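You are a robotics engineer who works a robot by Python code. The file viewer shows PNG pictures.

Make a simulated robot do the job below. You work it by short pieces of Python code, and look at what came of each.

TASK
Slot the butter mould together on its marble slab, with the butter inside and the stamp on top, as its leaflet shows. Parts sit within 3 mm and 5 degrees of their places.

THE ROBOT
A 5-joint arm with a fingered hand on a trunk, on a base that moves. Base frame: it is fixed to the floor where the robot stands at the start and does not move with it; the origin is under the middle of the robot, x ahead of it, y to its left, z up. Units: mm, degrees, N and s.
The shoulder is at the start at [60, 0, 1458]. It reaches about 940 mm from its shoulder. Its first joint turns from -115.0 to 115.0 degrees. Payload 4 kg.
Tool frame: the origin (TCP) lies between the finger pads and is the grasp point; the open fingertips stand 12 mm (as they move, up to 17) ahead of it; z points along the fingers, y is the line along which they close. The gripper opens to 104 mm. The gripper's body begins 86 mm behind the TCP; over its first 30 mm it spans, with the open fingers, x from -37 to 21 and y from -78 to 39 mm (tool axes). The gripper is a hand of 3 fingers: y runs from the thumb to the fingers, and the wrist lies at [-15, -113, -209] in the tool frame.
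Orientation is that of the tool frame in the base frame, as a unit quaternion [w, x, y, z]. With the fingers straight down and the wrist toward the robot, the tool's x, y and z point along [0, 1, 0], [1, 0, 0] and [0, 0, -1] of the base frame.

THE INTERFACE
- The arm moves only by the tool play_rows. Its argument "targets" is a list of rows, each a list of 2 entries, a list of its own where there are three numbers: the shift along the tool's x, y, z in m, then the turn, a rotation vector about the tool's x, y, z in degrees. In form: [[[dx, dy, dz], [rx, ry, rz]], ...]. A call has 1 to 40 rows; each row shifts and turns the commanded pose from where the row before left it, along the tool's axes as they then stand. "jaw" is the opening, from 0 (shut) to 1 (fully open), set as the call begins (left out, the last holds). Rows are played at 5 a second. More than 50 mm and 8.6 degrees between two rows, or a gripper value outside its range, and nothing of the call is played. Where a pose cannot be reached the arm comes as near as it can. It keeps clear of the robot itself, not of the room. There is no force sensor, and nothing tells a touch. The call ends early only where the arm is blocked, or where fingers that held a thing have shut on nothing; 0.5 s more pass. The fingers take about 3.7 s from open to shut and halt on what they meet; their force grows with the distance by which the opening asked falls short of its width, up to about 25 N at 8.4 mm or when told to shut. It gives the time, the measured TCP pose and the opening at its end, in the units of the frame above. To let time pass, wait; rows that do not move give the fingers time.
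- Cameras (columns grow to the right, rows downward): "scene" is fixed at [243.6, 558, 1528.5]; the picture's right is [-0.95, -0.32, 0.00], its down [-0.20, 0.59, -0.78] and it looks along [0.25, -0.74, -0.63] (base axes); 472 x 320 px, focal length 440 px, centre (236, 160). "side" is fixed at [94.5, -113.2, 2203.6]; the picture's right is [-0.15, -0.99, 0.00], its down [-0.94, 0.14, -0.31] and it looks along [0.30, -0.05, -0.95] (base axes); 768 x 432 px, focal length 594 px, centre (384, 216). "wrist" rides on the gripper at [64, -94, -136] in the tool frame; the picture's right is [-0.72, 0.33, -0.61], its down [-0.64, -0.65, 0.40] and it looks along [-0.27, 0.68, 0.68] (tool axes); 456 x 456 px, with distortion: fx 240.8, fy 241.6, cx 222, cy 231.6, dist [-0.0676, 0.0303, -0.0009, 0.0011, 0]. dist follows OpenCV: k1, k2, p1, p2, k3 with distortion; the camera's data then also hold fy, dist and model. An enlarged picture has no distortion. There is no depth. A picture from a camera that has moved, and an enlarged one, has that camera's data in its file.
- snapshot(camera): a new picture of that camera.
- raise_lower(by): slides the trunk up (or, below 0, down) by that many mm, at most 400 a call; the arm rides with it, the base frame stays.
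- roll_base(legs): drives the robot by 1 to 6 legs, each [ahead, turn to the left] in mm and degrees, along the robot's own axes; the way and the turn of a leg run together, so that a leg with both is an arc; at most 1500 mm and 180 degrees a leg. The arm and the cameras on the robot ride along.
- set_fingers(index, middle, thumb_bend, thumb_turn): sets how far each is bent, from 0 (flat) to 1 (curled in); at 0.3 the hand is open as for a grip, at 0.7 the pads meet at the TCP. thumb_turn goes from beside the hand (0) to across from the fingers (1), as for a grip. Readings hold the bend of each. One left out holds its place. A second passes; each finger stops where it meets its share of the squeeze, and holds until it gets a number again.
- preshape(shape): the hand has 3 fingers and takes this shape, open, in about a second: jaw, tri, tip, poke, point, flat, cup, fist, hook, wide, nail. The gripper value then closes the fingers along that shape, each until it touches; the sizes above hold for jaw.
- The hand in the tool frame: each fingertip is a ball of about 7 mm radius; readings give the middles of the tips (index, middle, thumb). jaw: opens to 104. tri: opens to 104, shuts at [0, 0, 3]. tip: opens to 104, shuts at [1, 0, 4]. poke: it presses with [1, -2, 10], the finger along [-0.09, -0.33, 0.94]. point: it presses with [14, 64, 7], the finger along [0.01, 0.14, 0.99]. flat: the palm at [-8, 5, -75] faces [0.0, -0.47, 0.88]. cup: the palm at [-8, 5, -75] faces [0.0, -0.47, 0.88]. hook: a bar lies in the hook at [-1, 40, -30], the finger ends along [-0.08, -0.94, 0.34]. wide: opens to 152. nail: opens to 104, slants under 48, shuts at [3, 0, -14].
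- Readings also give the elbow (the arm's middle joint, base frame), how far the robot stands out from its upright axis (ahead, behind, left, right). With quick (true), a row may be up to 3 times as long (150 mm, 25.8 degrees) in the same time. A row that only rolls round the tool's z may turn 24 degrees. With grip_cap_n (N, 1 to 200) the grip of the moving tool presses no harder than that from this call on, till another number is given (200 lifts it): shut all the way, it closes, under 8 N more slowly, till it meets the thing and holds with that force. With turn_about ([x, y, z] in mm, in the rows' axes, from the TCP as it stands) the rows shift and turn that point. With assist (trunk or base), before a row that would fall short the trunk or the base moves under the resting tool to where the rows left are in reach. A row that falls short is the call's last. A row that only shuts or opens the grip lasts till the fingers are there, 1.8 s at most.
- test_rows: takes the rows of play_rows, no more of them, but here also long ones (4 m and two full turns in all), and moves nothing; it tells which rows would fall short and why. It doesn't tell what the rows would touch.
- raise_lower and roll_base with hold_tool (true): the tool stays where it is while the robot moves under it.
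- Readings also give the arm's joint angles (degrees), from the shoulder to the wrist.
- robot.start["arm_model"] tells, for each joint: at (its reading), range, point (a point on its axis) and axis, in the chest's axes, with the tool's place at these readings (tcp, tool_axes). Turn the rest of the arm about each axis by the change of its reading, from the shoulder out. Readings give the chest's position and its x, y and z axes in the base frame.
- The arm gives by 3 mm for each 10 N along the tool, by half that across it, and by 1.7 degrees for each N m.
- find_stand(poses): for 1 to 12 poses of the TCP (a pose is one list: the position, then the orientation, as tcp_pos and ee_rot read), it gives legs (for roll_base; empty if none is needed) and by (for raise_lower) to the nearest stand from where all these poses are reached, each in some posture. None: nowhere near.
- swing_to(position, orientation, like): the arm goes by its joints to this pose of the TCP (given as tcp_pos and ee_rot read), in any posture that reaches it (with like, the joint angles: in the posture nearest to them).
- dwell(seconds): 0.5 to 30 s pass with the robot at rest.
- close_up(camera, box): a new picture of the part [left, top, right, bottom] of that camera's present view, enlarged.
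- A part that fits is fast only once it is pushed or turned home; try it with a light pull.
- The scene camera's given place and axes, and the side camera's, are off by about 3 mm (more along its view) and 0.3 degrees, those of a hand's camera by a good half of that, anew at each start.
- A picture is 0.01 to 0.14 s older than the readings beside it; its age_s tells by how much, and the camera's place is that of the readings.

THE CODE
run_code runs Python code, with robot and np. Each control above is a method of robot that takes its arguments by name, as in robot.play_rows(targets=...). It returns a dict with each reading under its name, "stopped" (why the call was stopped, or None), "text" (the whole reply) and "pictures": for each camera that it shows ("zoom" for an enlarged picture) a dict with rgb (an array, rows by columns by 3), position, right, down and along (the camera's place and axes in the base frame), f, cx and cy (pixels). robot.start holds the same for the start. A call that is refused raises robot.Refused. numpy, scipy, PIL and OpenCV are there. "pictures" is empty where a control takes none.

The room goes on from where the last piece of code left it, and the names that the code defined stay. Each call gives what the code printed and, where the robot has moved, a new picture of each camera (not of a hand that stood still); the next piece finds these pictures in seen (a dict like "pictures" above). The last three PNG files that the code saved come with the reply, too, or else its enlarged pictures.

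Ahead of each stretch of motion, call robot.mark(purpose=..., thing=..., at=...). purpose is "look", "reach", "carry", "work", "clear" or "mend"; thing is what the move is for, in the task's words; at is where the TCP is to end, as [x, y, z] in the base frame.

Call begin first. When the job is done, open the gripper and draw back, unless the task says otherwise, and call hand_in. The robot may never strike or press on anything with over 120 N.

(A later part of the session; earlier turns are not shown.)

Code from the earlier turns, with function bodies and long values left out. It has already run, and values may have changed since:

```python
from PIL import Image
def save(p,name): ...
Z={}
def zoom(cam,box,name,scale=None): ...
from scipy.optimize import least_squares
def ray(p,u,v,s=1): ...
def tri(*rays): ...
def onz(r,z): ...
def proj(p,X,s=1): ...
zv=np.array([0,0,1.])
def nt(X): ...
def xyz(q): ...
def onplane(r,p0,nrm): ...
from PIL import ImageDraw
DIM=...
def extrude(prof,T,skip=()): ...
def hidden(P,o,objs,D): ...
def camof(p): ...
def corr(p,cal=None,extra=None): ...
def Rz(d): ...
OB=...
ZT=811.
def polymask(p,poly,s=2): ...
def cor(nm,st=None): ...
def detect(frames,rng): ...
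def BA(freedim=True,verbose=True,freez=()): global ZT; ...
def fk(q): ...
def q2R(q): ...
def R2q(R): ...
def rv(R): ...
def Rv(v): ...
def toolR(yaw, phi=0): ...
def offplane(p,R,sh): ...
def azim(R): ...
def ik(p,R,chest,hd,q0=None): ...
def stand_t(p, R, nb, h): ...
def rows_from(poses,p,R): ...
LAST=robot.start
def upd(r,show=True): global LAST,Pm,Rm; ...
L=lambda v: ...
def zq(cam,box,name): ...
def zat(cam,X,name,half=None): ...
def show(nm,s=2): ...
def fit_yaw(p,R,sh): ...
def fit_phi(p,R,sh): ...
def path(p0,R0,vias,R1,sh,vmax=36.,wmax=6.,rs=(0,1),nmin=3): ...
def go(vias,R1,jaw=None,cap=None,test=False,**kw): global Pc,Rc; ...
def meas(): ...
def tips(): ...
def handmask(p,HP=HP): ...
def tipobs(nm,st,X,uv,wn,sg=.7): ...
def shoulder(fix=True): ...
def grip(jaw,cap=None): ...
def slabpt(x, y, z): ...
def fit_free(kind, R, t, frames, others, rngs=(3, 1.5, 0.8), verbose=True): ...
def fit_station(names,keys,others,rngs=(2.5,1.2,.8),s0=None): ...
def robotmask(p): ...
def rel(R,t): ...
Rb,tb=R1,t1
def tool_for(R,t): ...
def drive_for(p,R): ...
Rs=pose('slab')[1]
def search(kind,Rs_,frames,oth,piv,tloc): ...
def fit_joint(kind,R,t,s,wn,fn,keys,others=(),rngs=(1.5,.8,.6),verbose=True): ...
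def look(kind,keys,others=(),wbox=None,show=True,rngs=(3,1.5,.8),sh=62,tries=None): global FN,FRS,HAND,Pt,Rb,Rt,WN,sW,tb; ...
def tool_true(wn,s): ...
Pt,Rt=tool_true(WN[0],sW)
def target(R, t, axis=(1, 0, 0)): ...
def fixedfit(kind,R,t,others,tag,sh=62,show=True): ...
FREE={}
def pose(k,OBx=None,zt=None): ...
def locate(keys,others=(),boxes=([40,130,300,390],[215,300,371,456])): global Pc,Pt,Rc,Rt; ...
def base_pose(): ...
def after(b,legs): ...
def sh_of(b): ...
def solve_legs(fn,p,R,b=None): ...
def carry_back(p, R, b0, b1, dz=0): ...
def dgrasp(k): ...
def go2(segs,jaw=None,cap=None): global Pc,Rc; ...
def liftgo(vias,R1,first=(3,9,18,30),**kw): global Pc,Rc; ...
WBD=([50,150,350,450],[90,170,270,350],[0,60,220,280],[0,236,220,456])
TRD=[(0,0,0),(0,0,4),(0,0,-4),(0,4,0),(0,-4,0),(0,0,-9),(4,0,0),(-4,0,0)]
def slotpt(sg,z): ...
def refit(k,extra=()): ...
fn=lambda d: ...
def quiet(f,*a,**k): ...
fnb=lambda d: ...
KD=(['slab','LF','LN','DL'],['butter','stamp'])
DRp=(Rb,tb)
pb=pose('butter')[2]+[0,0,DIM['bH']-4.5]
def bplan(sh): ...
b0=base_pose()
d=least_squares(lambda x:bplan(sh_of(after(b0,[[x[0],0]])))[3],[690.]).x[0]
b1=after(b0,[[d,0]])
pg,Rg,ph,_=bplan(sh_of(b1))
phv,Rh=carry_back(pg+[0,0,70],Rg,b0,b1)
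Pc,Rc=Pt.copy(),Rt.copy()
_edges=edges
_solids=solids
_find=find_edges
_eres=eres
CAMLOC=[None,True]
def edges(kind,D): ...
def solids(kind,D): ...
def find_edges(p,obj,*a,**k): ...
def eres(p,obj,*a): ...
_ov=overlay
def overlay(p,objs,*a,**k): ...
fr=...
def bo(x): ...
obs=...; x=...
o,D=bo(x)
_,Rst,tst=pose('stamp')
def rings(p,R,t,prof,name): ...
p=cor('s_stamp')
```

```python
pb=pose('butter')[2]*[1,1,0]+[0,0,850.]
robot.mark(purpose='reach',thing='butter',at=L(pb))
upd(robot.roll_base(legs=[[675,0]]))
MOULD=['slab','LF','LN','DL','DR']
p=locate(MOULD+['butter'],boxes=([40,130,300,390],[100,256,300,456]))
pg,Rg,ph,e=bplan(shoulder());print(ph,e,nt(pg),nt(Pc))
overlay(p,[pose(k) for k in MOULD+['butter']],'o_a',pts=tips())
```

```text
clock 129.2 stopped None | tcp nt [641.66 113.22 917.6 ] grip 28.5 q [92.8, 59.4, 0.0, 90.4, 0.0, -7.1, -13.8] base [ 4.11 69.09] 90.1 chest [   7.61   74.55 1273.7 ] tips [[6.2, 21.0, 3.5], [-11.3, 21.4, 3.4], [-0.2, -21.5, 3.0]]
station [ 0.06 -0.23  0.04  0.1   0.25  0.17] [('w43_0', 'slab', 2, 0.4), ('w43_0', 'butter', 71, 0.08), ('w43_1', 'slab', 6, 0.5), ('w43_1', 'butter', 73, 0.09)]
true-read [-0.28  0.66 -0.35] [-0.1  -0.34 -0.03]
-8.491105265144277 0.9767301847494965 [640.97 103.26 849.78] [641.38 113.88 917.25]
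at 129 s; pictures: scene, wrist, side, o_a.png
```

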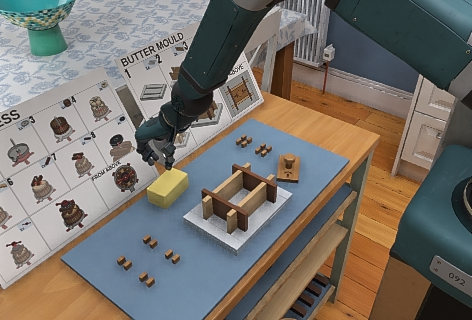

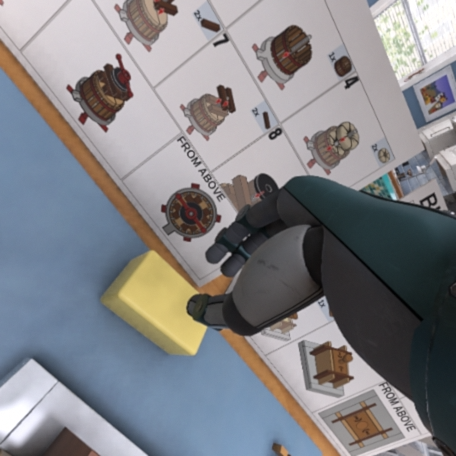

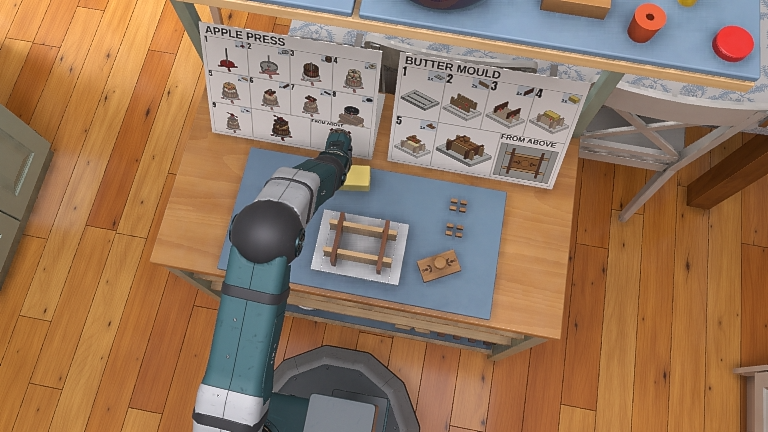

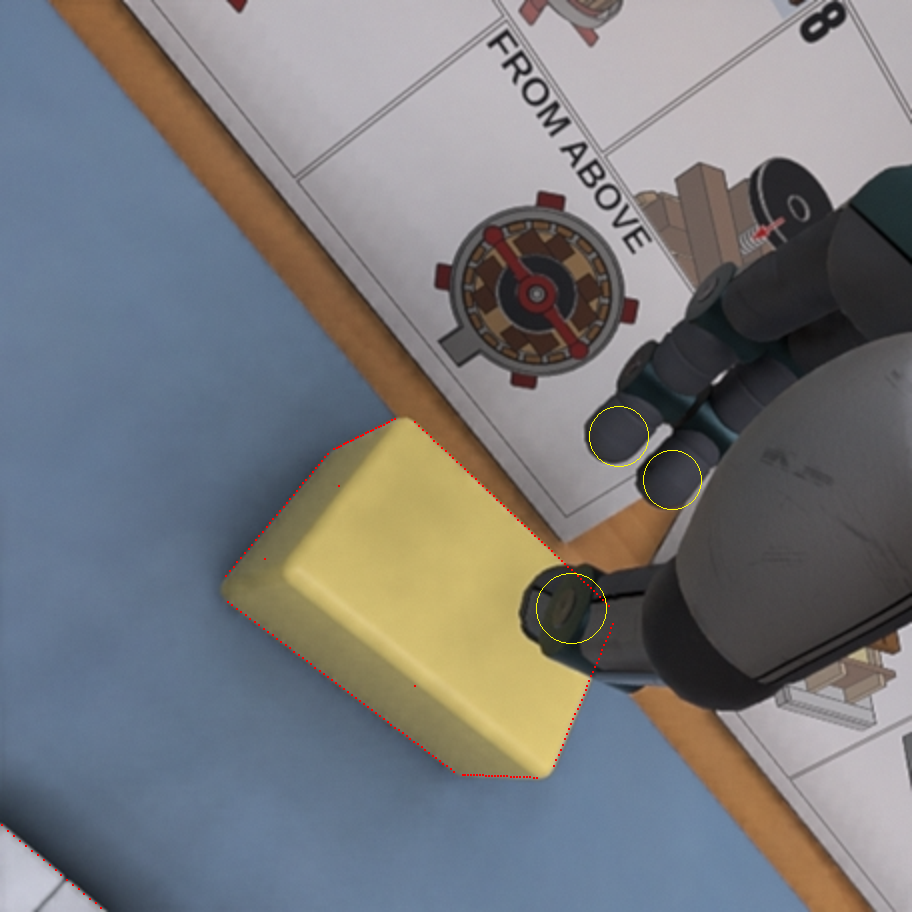

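```python
go([pg+[0,0,45],pg+[0,0,30],pg],Rg,jaw=0.68,vmax=4.4)
p=locate(['butter','slab'],['LF','LN','DL','DR'],boxes=([40,130,300,390],[0,256,200,456]));print(nt(Pt-pg))
grip(0,12);upd(robot.dwell(seconds=1.0));upd(robot.dwell(seconds=0.5));print(LAST['bend'])
Pc,Rc=Pt.copy(),Rt.copy()
HAND=(Rt.T@pose('butter')[1],Rt.T@(pose('butter')[2]-Pt));YAW0=0
HPC=[(172,325),(185,300),(222,290),(205,240),(240,200),(290,172),(370,186),(456,208),(456,330),(456,456),(428,456),(398,390),(325,302),(290,328),(245,346),(180,350)]
WBB=([50,150,350,450],[100,190,280,370],[0,256,200,456])
look('rbox',['slab'],['LF','LN','DL','DR'],wbox=WBB)
```

```text
clock 133.1 stopped None | tcp nt [641.43 104.14 850.6 ] grip 70.6 q [93.7, 68.9, 0.0, 84.5, 0.0, -10.8, -14.1] base [ 4.14 69.  ] 90.1 chest [   7.6    74.86 1273.7 ] tips [[6.6, 42.0, 3.8], [-11.3, 43.3, 5.0], [0.1, -42.8, 3.4]]
{"joints allow a turn about the tool's z of": [0.0, 0.0]}
18 rows; measured-commanded [0.46 0.88 0.82] [-0.09  0.44  0.36]
station [ 0.51 -0.38 -1.14  0.13  0.31  0.21] [('w44_0', 'butter', 56, 0.16), ('w44_0', 'slab', 3, 0.01), ('w44_1', 'butter', 25, 0.16), ('w44_1', 'slab', 10, 0.16)]
true-read [-0.13 -0.84  1.05] [-0.   -0.35 -0.08]
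[0.33 0.03 1.87]
clock 134.7 stopped None | tcp nt [641.21 104.17 850.4 ] grip 47.1 q [93.7, 68.9, 0.0, 84.5, 0.0, -10.8, -14.1] base [ 4.14 69.  ] 90.1 chest [   7.6    74.86 1273.7 ] tips [[5.4, 29.0, 4.0], [-11.3, 30.4, 3.9], [-0.3, -32.5, 3.2]]
{"joints allow a turn about the tool's z of": [0.0, 0.0]}
clock 135.7 stopped None | tcp nt [641.4  104.23 850.3 ] grip 46.2 q [93.7, 69.0, 0.0, 84.5, 0.0, -10.8, -14.1] base [ 4.14 69.  ] 90.1 chest [   7.7   74.9 1273.7] tips [[5.4, 29.0, 4.0], [-12.4, 28.5, 4.1], [0.8, -33.5, 4.0]]
clock 136.2 stopped None | tcp nt [641.43 104.14 850.3 ] grip 46.2 q [93.7, 69.0, 0.0, 84.5, 0.0, -10.8, -14.1] base [ 4.14 69.  ] 90.1 chest [   7.7   74.9 1273.7] tips [[5.4, 29.0, 4.0], [-12.4, 28.5, 4.1], [0.8, -33.5, 4.0]]
[0.53, 0.53, 0.52, 1.0]
joint [ 0.56 -0.71 -0.66  0.02  0.14  0.16] w45_0:None:47:0.11 w45_0:slab:9:0.04 w45_1:None:71:0.12 w45_2:None:22:0.10 w45_2:slab:10:0.09 s45:None:44:0.11 t45:None:12:0.32
ALL   [165.26  56.93 -20.95] [-0.14 -0.11  7.67]
wrist [165.29  56.95 -20.85] [-0.17 -0.34  7.73]
fixed [165.51  56.72 -21.34] [-0.1   0.15  7.49]
in-hand change [-0.25 -1.51 -1.35] [-0.3  -0.21  0.2 ]
at 136 s; pictures: scene, wrist, side, o_a.png, o_b.png, o_c.png
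```

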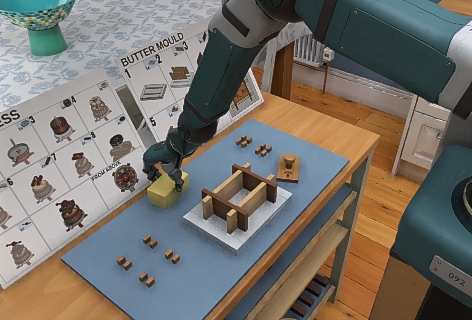

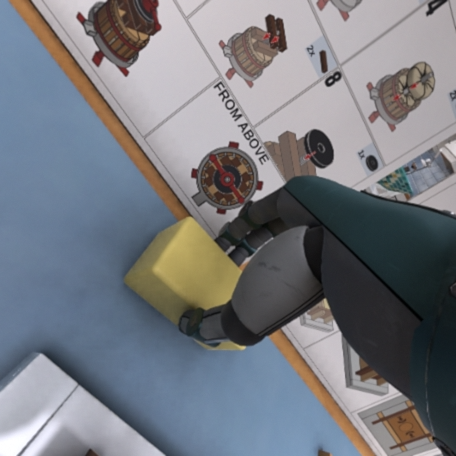

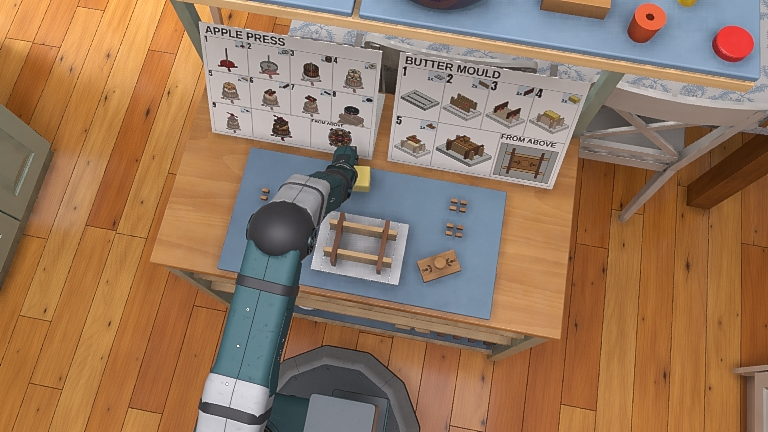

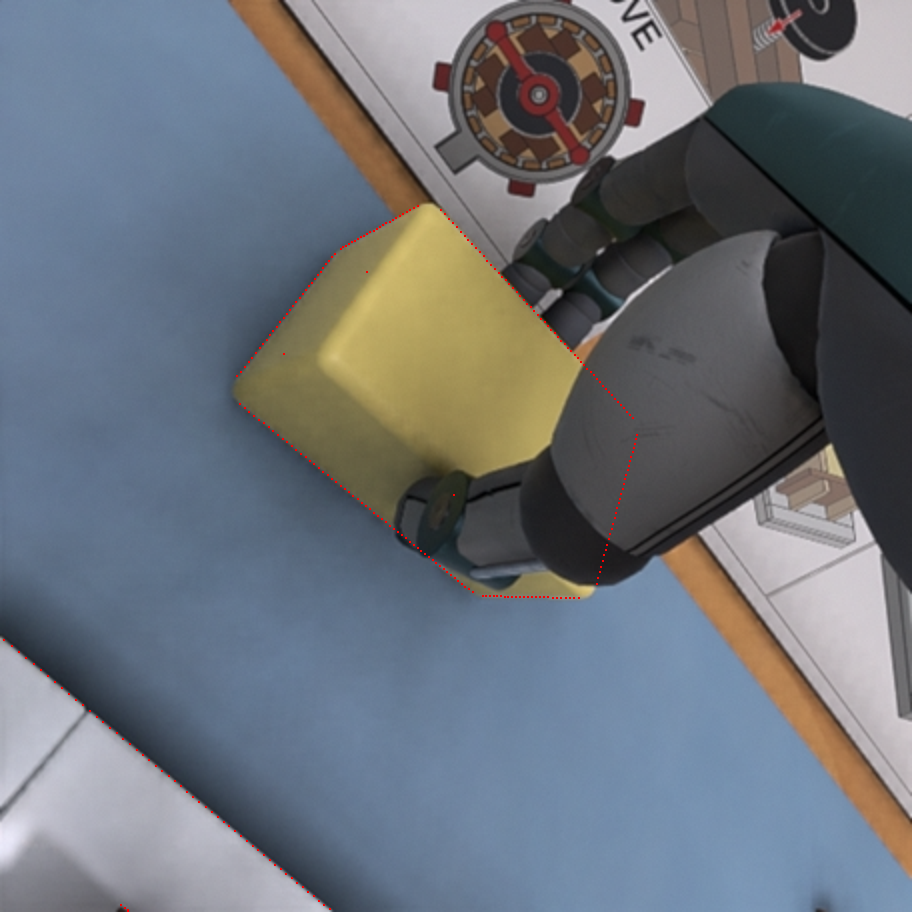

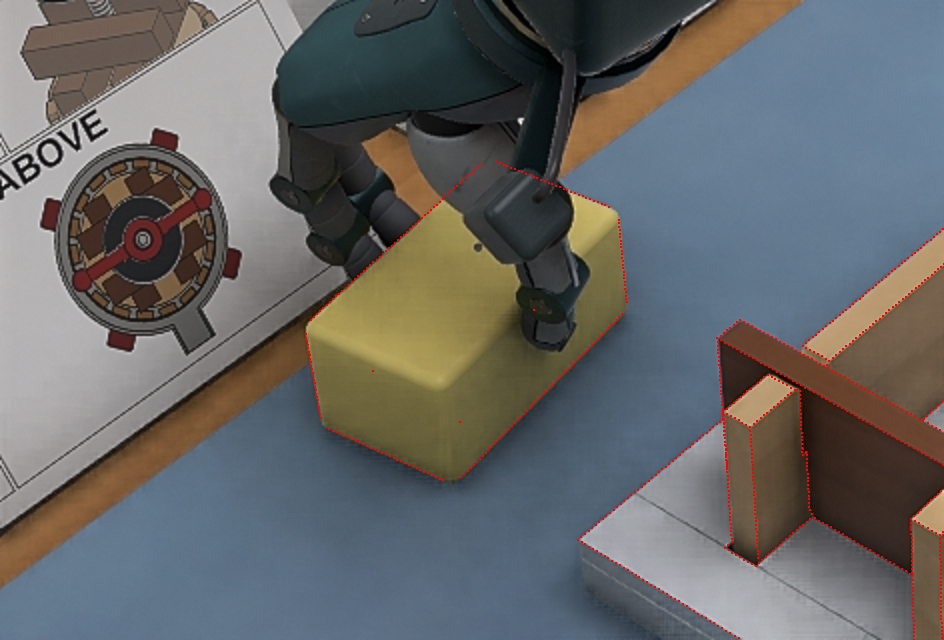

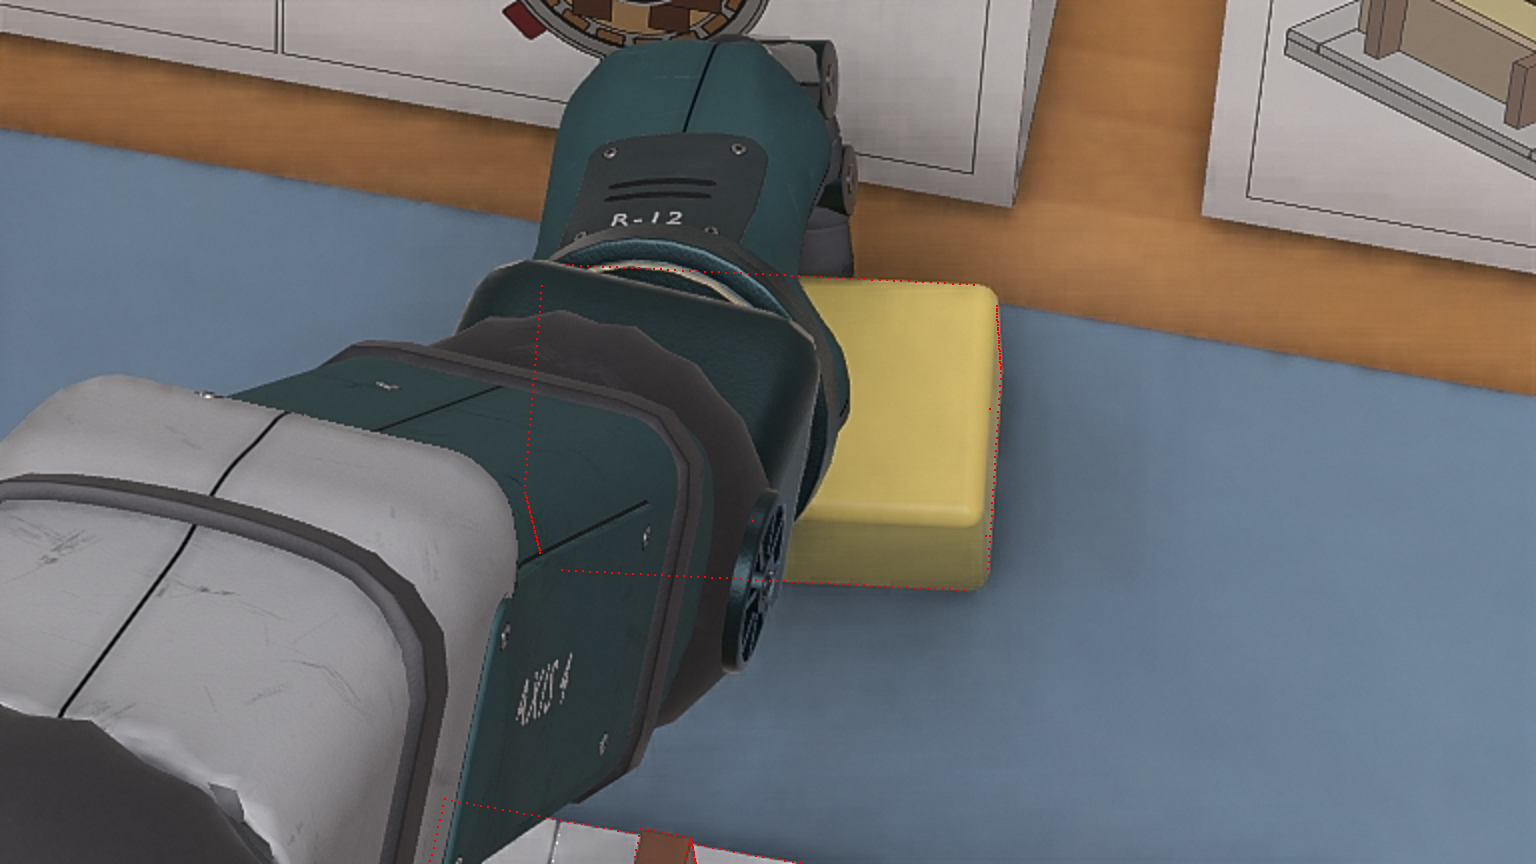

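```python
CX,CY=.4,-.9
robot.mark(purpose='carry',thing='butter',at=L(tool_for(Rs,slabpt(CX,CY,26))[0]))
Pc,Rc=Pt.copy(),Rt.copy()
go([Pc+[0,0,12]],Rc,vmax=5)
quiet(look,'rbox',['slab'],['LF','LN','DL','DR'],wbox=WBB,tries=TRD[:5],show=False);print(HAND[1])
overlay(FRS[-2][0],[('rbox',Rb,tb)],'o_b')
```

```text
clock 137.3 stopped None | tcp nt [641.47 101.61 863.3 ] grip 46.2 q [93.8, 67.2, 0.0, 85.8, 0.0, -10.4, -14.1] base [ 4.14 69.  ] 90.1 chest [   7.7   74.9 1273.7] tips [[5.4, 29.0, 4.0], [-12.4, 28.5, 4.1], [0.8, -33.5, 4.0]]
{"joints allow a turn about the tool's z of": [0.0, 0.0]}
4 rows; measured-commanded [ 0.16 -1.82  0.5 ] [-0.03  0.11  0.09]
score 63
ALL   [164.4   55.87 -10.43] [-0.87  0.23  7.82]
in-hand change [-0.44 -0.01  0.24] [ 0.03 -0.64 -0.17]
[ 3.72 -2.58 37.98]
at 137 s; pictures: scene, wrist, side, o_b.png
```

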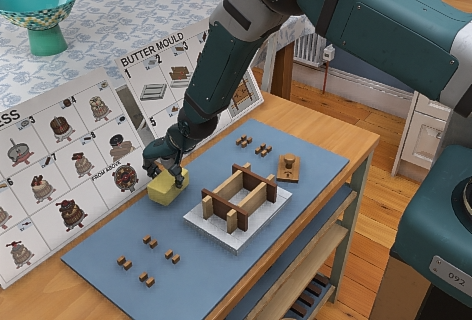

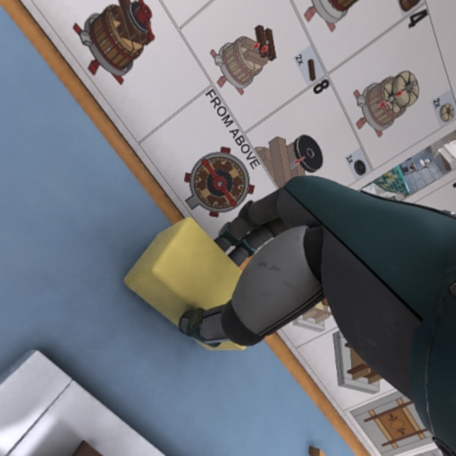

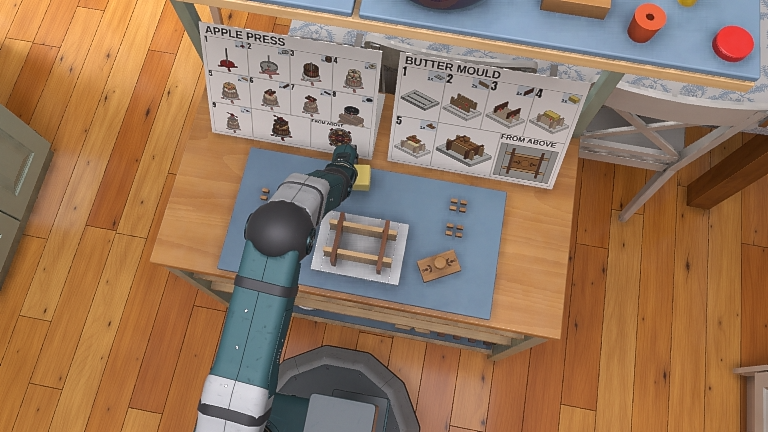

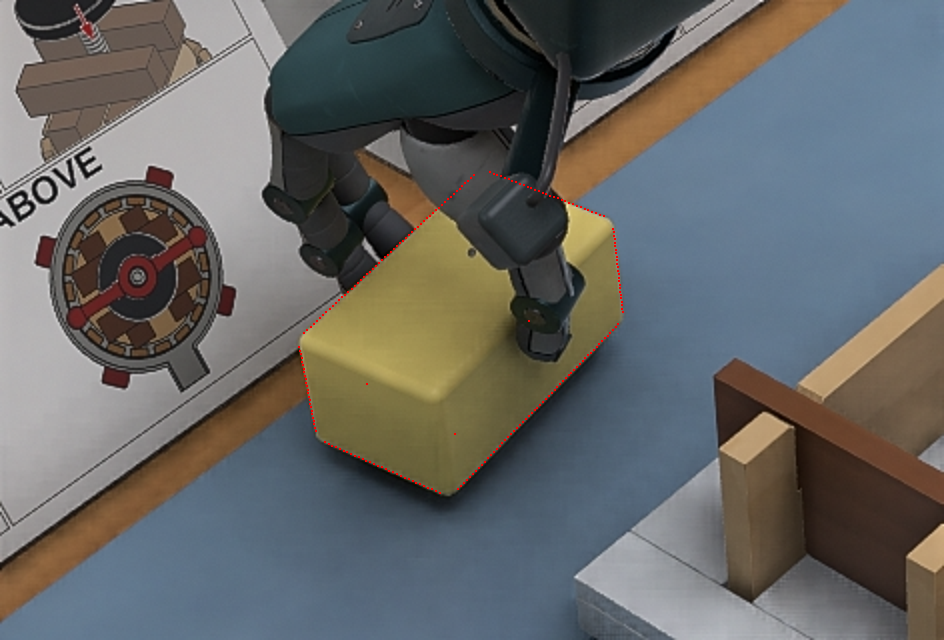

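```python
Pc,Rc=Pt.copy(),Rt.copy()
pT,RT=target(Rs,slabpt(CX,CY,58))
v=[Pc+[0,0,88],pT+[0,0,20]+(Pc-pT)*[.15,.15,0],pT]
print(np.array([rel(R@HAND[0],p+R@HAND[1])[0] for p,R in path(Pc,Rc,v,RT,shoulder(),vmax=20)]))
go(v,RT,vmax=20);upd(robot.dwell(seconds=0.5),False)
WBB=([50,150,350,450],[100,190,280,370],[0,170,220,390],[130,256,330,456])
look('rbox',MOULD,['stamp'],wbox=WBB,tries=TRD[:5])
```

```text
left-over turn -1.03
[[164.24  55.81  -2.04]
 [162.89  55.33  13.73]
 [159.    53.97  31.88]
 [151.7   51.43  48.78]
 [140.23  47.45  62.82]
 [125.12  42.22  72.24]
 [108.1   36.32  76.85]
 [ 90.51  30.24  77.78]
 [ 72.9   24.14  77.3 ]
 [ 55.33  18.07  75.92]
 [ 37.9   12.04  73.27]
 [ 20.81   6.15  68.74]
 [  7.05   1.39  62.56]
 [  0.4   -0.9   58.  ]]
clock 140.5 stopped None | tcp nt [476.34  47.6  930.7 ] grip 46.2 q [101.7, 45.9, 0.0, 125.2, 0.0, -29.2, -14.2] base [ 4.14 69.  ] 90.1 chest [   7.7   74.9 1273.7] tips [[5.4, 29.0, 4.0], [-11.1, 29.2, 4.2], [1.4, -34.2, 3.0]]
{"joints allow a turn about the tool's z of": [0.0, 0.0]}
14 rows; measured-commanded [0.04 0.55 0.78] [-0.02 -0.63  0.2 ]
score 96
joint [-0.54 -0.53  0.48 -0.01  0.13  0.03] w47_0:None:47:0.09 w47_0:slab:64:0.13 w47_0:LF:34:0.33 w47_0:LN:99:0.14 w47_0:DL:67:0.33 w47_0:DR:36:0.07 w47_1:None:72:0.11 w47_1:slab:23:0.23 w47_1:LF:67:0.45 w47_1:LN:76:0.08 w47_1:DL:57:0.20 w47_1:DR:14:0.20 w47_2:None:53:0.13 w47_2:slab:68:0.18 w47_2:LF:53:0.32 w47_2:LN:121:0.22 w47_2:DL:82:0.37 w47_2:DR:24:0.09 w47_3:None:31:0.10 w47_3:slab:24:0.18 w47_3:LN:72:0.16 w47_3:DL:1:0.47 w47_3:DR:53:0.13 s47:None:45:0.24 t47:None:13:0.32
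ALL   [ 0.25  0.2  57.51] [ 0.79  0.36 -0.39]
wrist [ 0.15  0.26 57.66] [ 0.9   0.49 -0.31]
fixed [ 0.6   0.11 57.38] [ 0.57 -0.36 -0.53]
in-hand change [ 1.48 -0.21  0.3 ] [1.02 1.85 0.24]
at 141 s; pictures: scene, wrist, side, o_a.png, o_b.png, o_c.png
```

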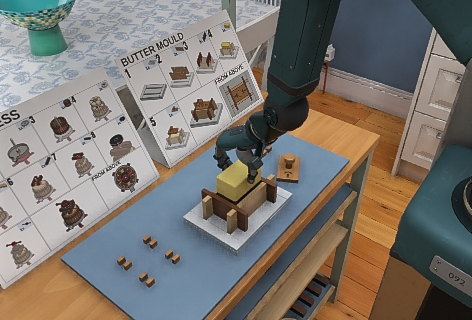

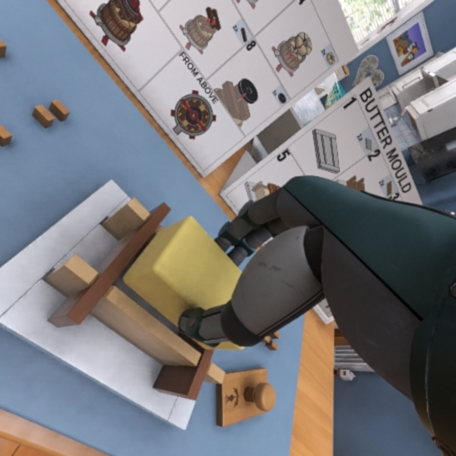

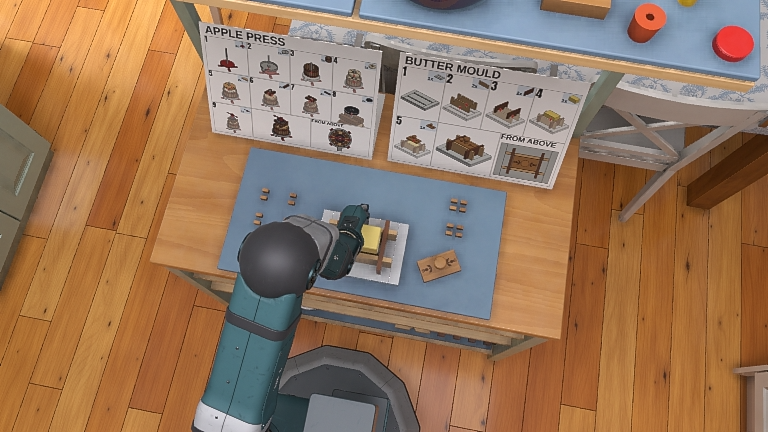

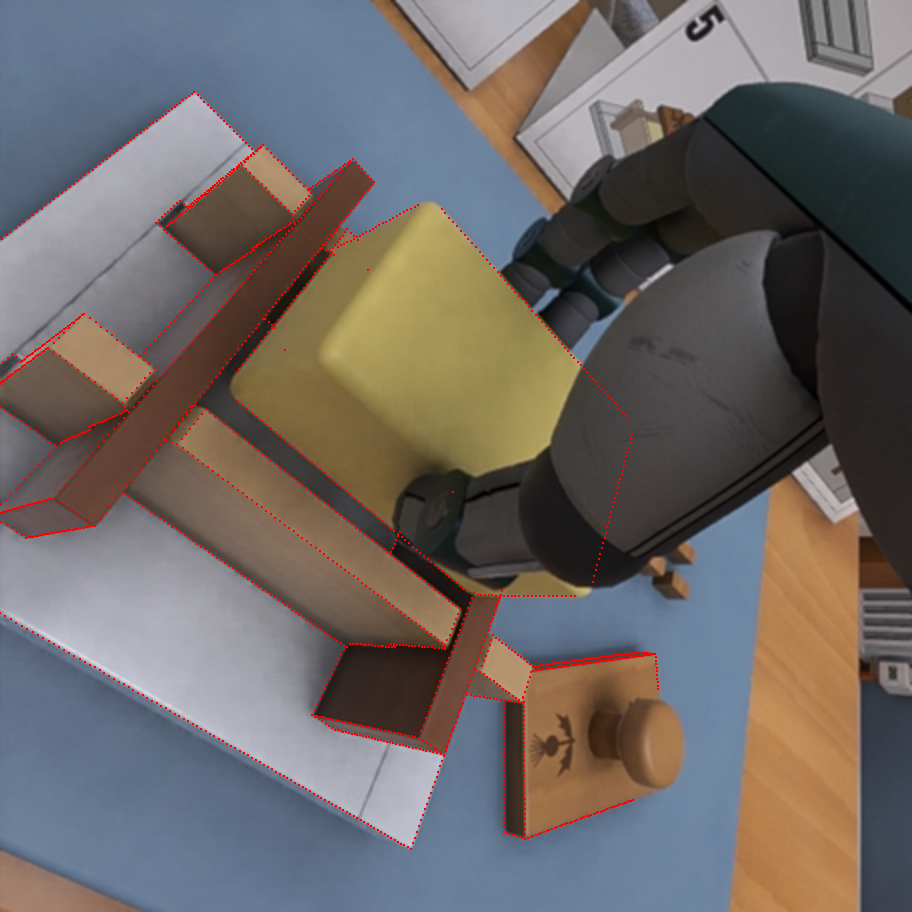

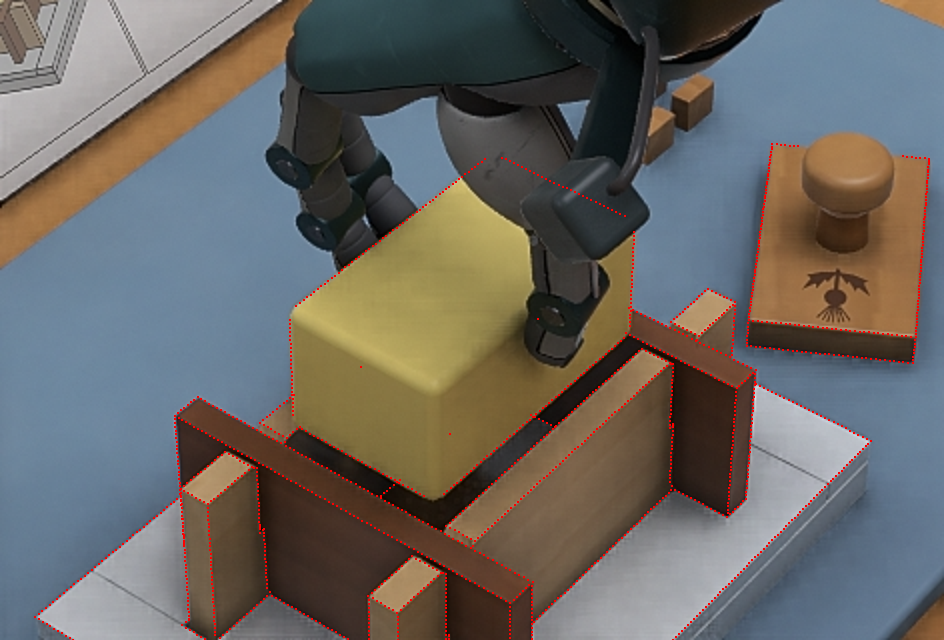

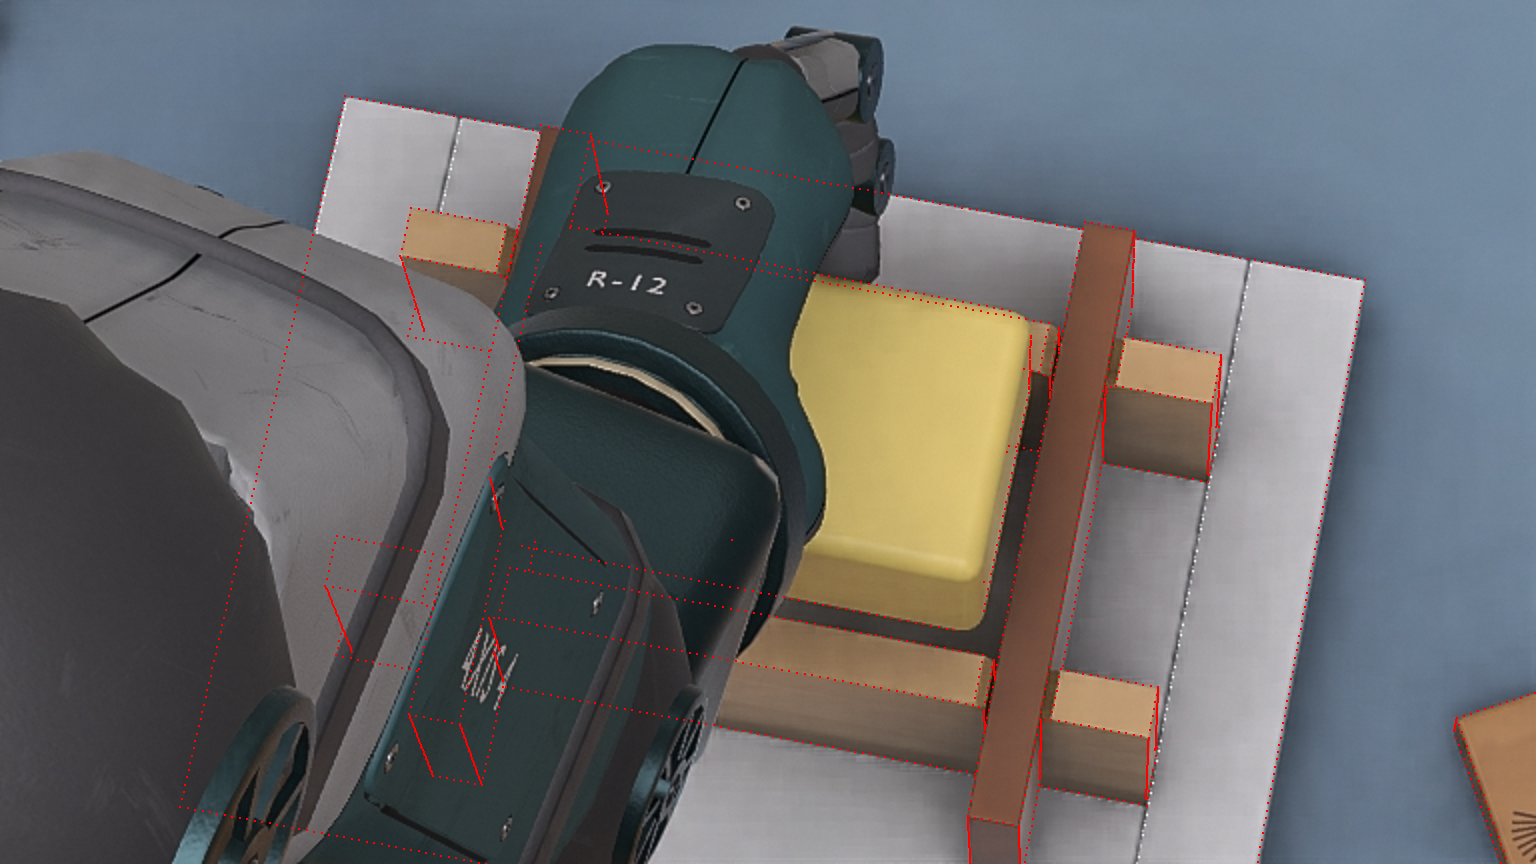

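```python
Pc,Rc=Pt.copy(),Rt.copy()
hz=[(Rb.T@(Pt+Rt@np.array(t)-tb))[2] for t in LAST['fingertips']];print(hz)
zr=52.2+1.0+max(7-hz[0],7-hz[1],8.5-hz[2]);print(zr)
pT,RT=target(Rs@Rz(-.2),slabpt(CX,CY,zr))
go([pT+[0,0,29],pT+[0,0,23],pT],RT,vmax=4.5,rs=(0,.25))
look('rbox',MOULD,['stamp'],wbox=WBB,rngs=(2,1.2,.8))
print([rel(Rt,Pt+Rt@np.array(t))[0] for t in LAST['fingertips']])
```

```text
[np.float64(34.0985905606579), np.float64(36.64415824107949), np.float64(35.099660142273365)]
26.600339857726638
left-over turn 0.5
clock 143.1 stopped None | tcp nt [476.46  46.05 900.3 ] grip 45.8 q [101.8, 51.4, 0.0, 122.7, 0.0, -32.1, -14.2] base [ 4.14 69.  ] 90.1 chest [   7.6    74.86 1273.7 ] tips [[5.4, 29.0, 4.0], [-11.1, 29.2, 4.2], [1.4, -34.2, 3.0]]
{"joints allow a turn about the tool's z of": [0.0, 0.0]}
9 rows; measured-commanded [0.62 0.19 1.22] [ 0.27  0.5  -0.1 ]
joint [ 1.15  0.11 -0.63  0.07  0.12  0.08] w48_0:None:15:0.02 w48_0:slab:64:0.12 w48_0:LF:41:0.28 w48_0:LN:97:0.20 w48_0:DL:75:0.34 w48_0:DR:44:0.06 w48_1:None:22:0.08 w48_1:slab:21:0.21 w48_1:LF:56:0.65 w48_1:LN:85:0.19 w48_1:DL:60:0.32 w48_1:DR:15:0.18 w48_2:None:12:0.10 w48_2:slab:61:0.17 w48_2:LF:61:0.40 w48_2:LN:97:0.24 w48_2:DL:90:0.29 w48_2:DR:6:0.23 w48_3:None:8:0.14 w48_3:slab:23:0.27 w48_3:LN:74:0.17 w48_3:DL:4:0.21 w48_3:DR:62:0.11 s48:None:11:0.18 t48:None:33:0.07
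ALL   [ 1.03 -0.48 28.  ] [ 0.25 -0.44 -0.61]
wrist [-0.08  0.25 28.7 ] [1.47 0.5  0.42]
fixed [ 1.45 -0.46 28.  ] [ 0.45 -1.22 -0.51]
in-hand change [-0.19  0.19 -0.45] [-0.75 -0.56  0.34]
[array([32.46,  5.21, 61.51]), array([ 32.73, -11.12,  63.83]), array([-30.73,   1.12,  62.84])]
at 143 s; pictures: scene, wrist, side, o_a.png, o_b.png, o_c.png
```

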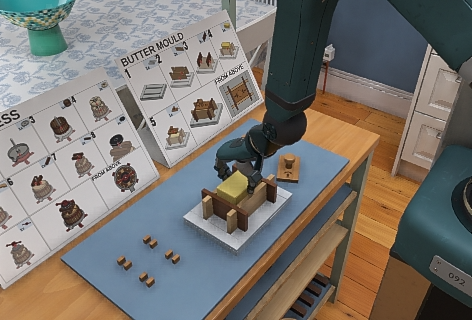

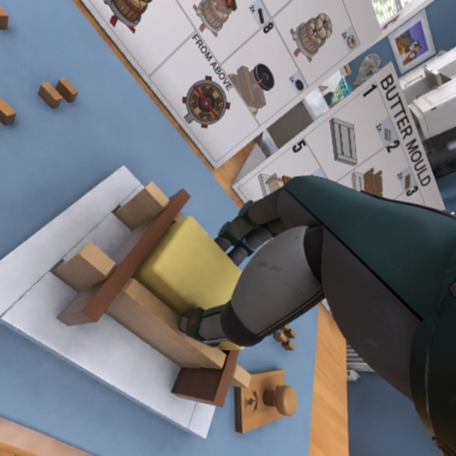

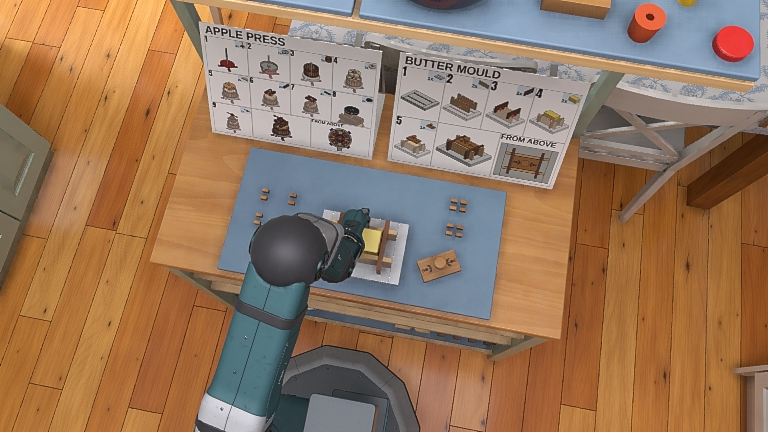

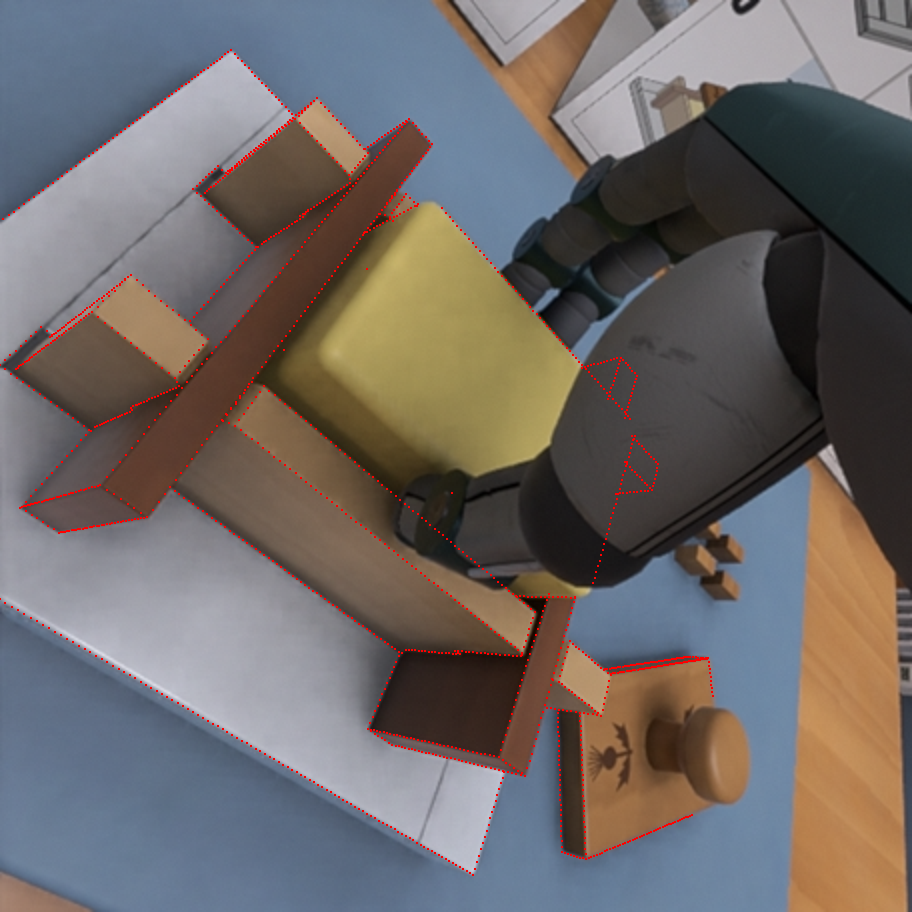

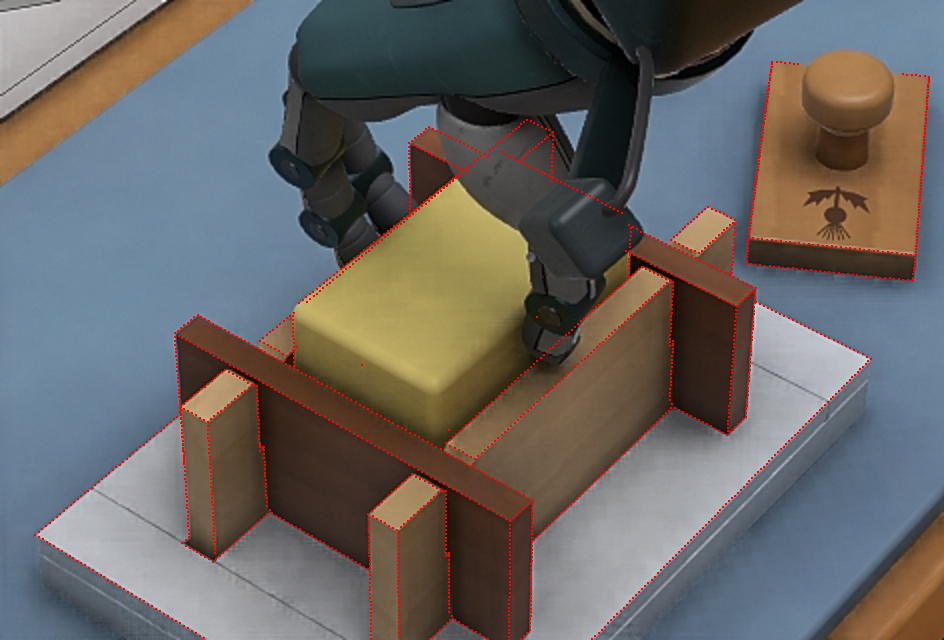

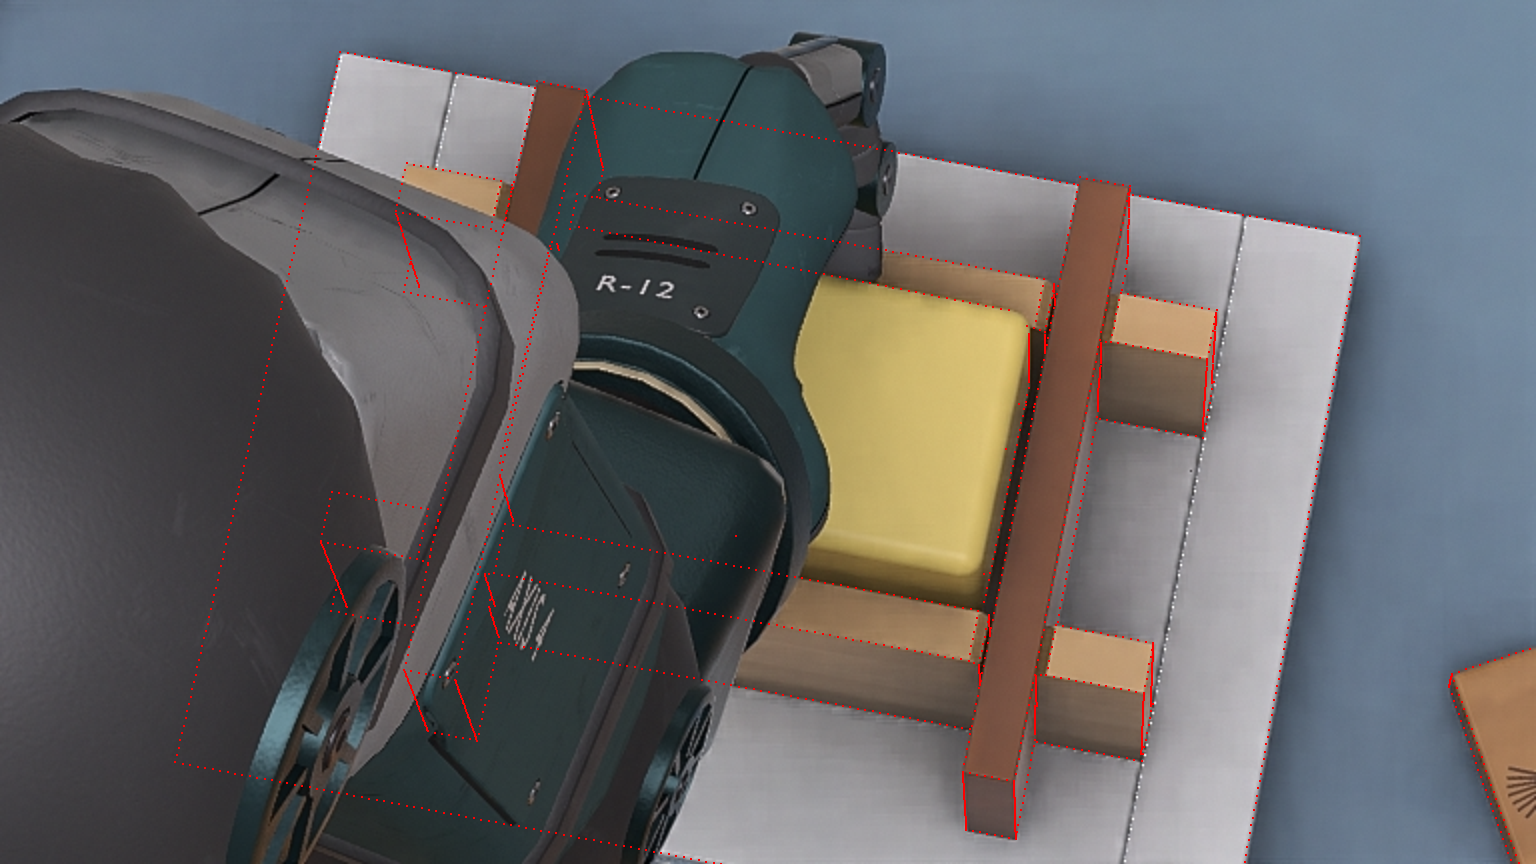

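```python
Pc,Rc=Pt.copy(),Rt.copy()
KN=pose('stamp')[2]+[0,0,38.5]
def splan(sh):
    R=toolR(0)
    for i in range(3):pg=KN+R@[1.5,0.3,-3.7];R=fit_yaw(pg,R,sh)[0]
    return pg,R
b0=base_pose();Rg=toolR(0);pg=KN+Rg@[1.5,.3,-3.7];d=drive_for(pg,Rg);b1=after(b0,[[d,0]])
phv,Rh=carry_back(pg*[1,1,0]+[0,0,925],Rg,b0,b1);print(d,nt(phv))
robot.mark(purpose='clear',thing='butter',at=L(phv))
grip(0.58)
zat('scene',slabpt(0,0,40),'sx',62);show('sx')
```

```text
-294.3504650451207 [460.97 149.98 925.  ]
clock 144.2 stopped None | tcp nt [476.05  46.02 899.8 ] grip 59.8 q [101.8, 51.4, 0.0, 122.7, 0.0, -32.2, -14.3] base [ 4.14 69.  ] 90.1 chest [   7.51   74.83 1273.7 ] tips [[6.0, 36.6, 3.9], [-11.3, 37.9, 3.5], [0.0, -39.4, 3.4]]
{"joints allow a turn about the tool's z of": [0.0, 0.0]}
at 144 s; pictures: scene, wrist, side, sx.png
```

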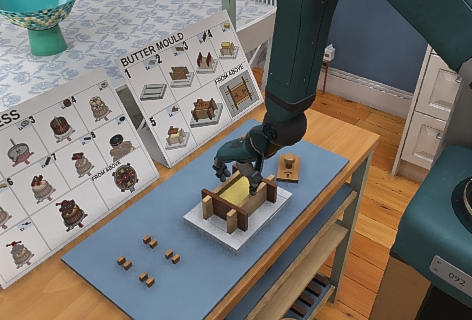

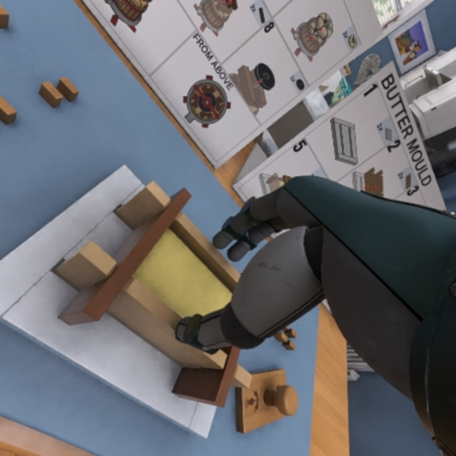

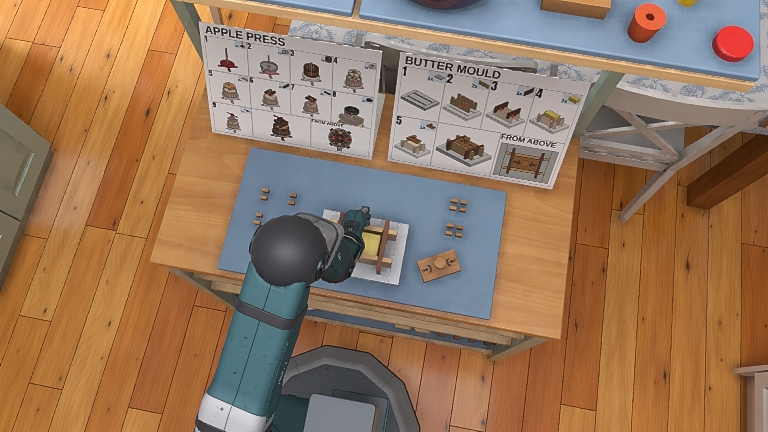

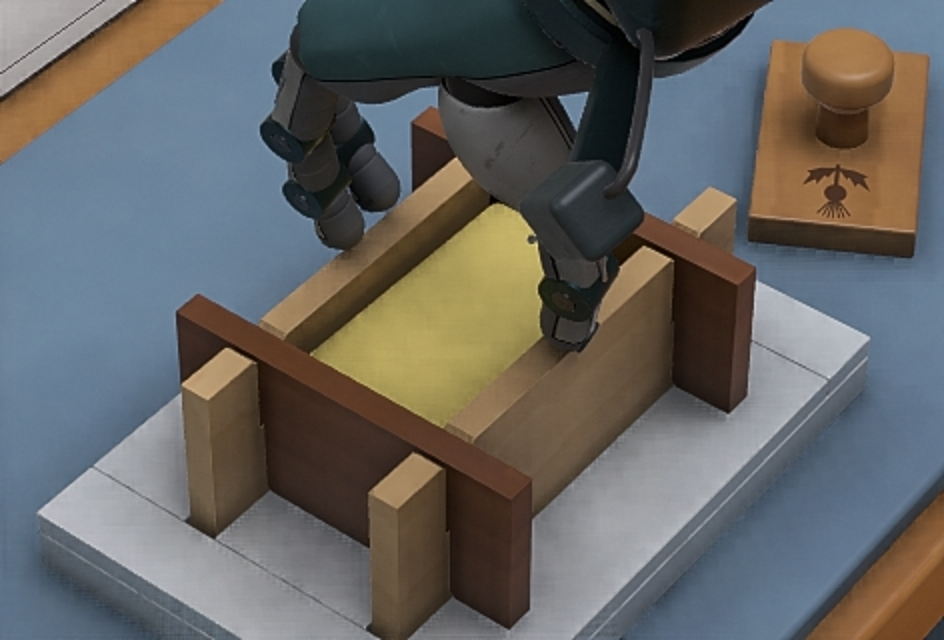

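```python
go([Pc+[0,0,26],phv],fit_yaw(phv,Rh,shoulder())[0],jaw=0.47,vmax=22,rs=(.1,1))
robot.mark(purpose='reach',thing='stamp',at=L(pg))
upd(robot.roll_base(legs=[[float(drive_for(pg,Rg)),0]]))
for k,kind in(('DR','dark'),('DL','dark'),('LN','long'),('LF','long')):
    FREE[k]=fixedfit(kind,*FREE[k][1:],[j for j in MOULD if j!=k],k,show=False)
zat('scene',slabpt(0,0,40),'sb3');zat('side',slabpt(0,0,40),'tb3')
FREE['butter']=('rbox',Rs,slabpt(.6,-.6,-.3))
for n in('sb3','tb3'):overlay(cor(n),[pose(k) for k in MOULD+['butter']],'o_'+n)
Image.fromarray(Z['tb3']['rgb'][100:330,220:550]).resize((1320,920),Image.BICUBIC).save('tb3.png')
```

```text
clock 146.2 stopped None | tcp nt [460.02 149.5  923.8 ] grip 49.0 q [90.3, 46.0, 0.0, 129.0, 0.0, -32.1, 0.1] base [ 4.14 69.  ] 90.1 chest [   7.48   74.93 1273.7 ] tips [[6.3, 31.0, 4.2], [-11.0, 32.0, 4.1], [0.2, -33.4, 2.9]]
{"joints allow a turn about the tool's z of": [0.0, 0.0]}
7 rows; measured-commanded [-0.95 -0.47 -1.2 ] [ 0.09 -0.07  0.1 ]
clock 148.5 stopped None | tcp nt [ 462.12 -138.11  923.5 ] grip 49.0 q [90.3, 46.0, 0.0, 129.0, 0.0, -32.1, 0.1] base [  17.42 -217.57] 90.5 chest [   9.11 -218.35 1275.5 ] tips [[6.3, 31.0, 4.2], [-11.0, 32.0, 4.1], [0.2, -33.4, 2.9]]
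fit [(84, 0.08), (67, 0.25)]
DR [  0.18 -54.95   0.72] [-0.08 -0.02 89.99]
fit [(91, 0.09), (59, 0.17)]
DL [ 0.14 52.31  0.94] [-0.12  0.18 89.87]
fit [(106, 0.09), (114, 0.21)]
LN [-32.97  -1.16  -7.26] [-0.02 -0.4  -0.22]
fit [(105, 0.09), (120, 0.14)]
LF [34.24 -1.21 -7.2 ] [ 0.01 -0.4  -0.  ]
at 149 s; pictures: scene, wrist, side, o_sb3.png, o_tb3.png, tb3.png
```

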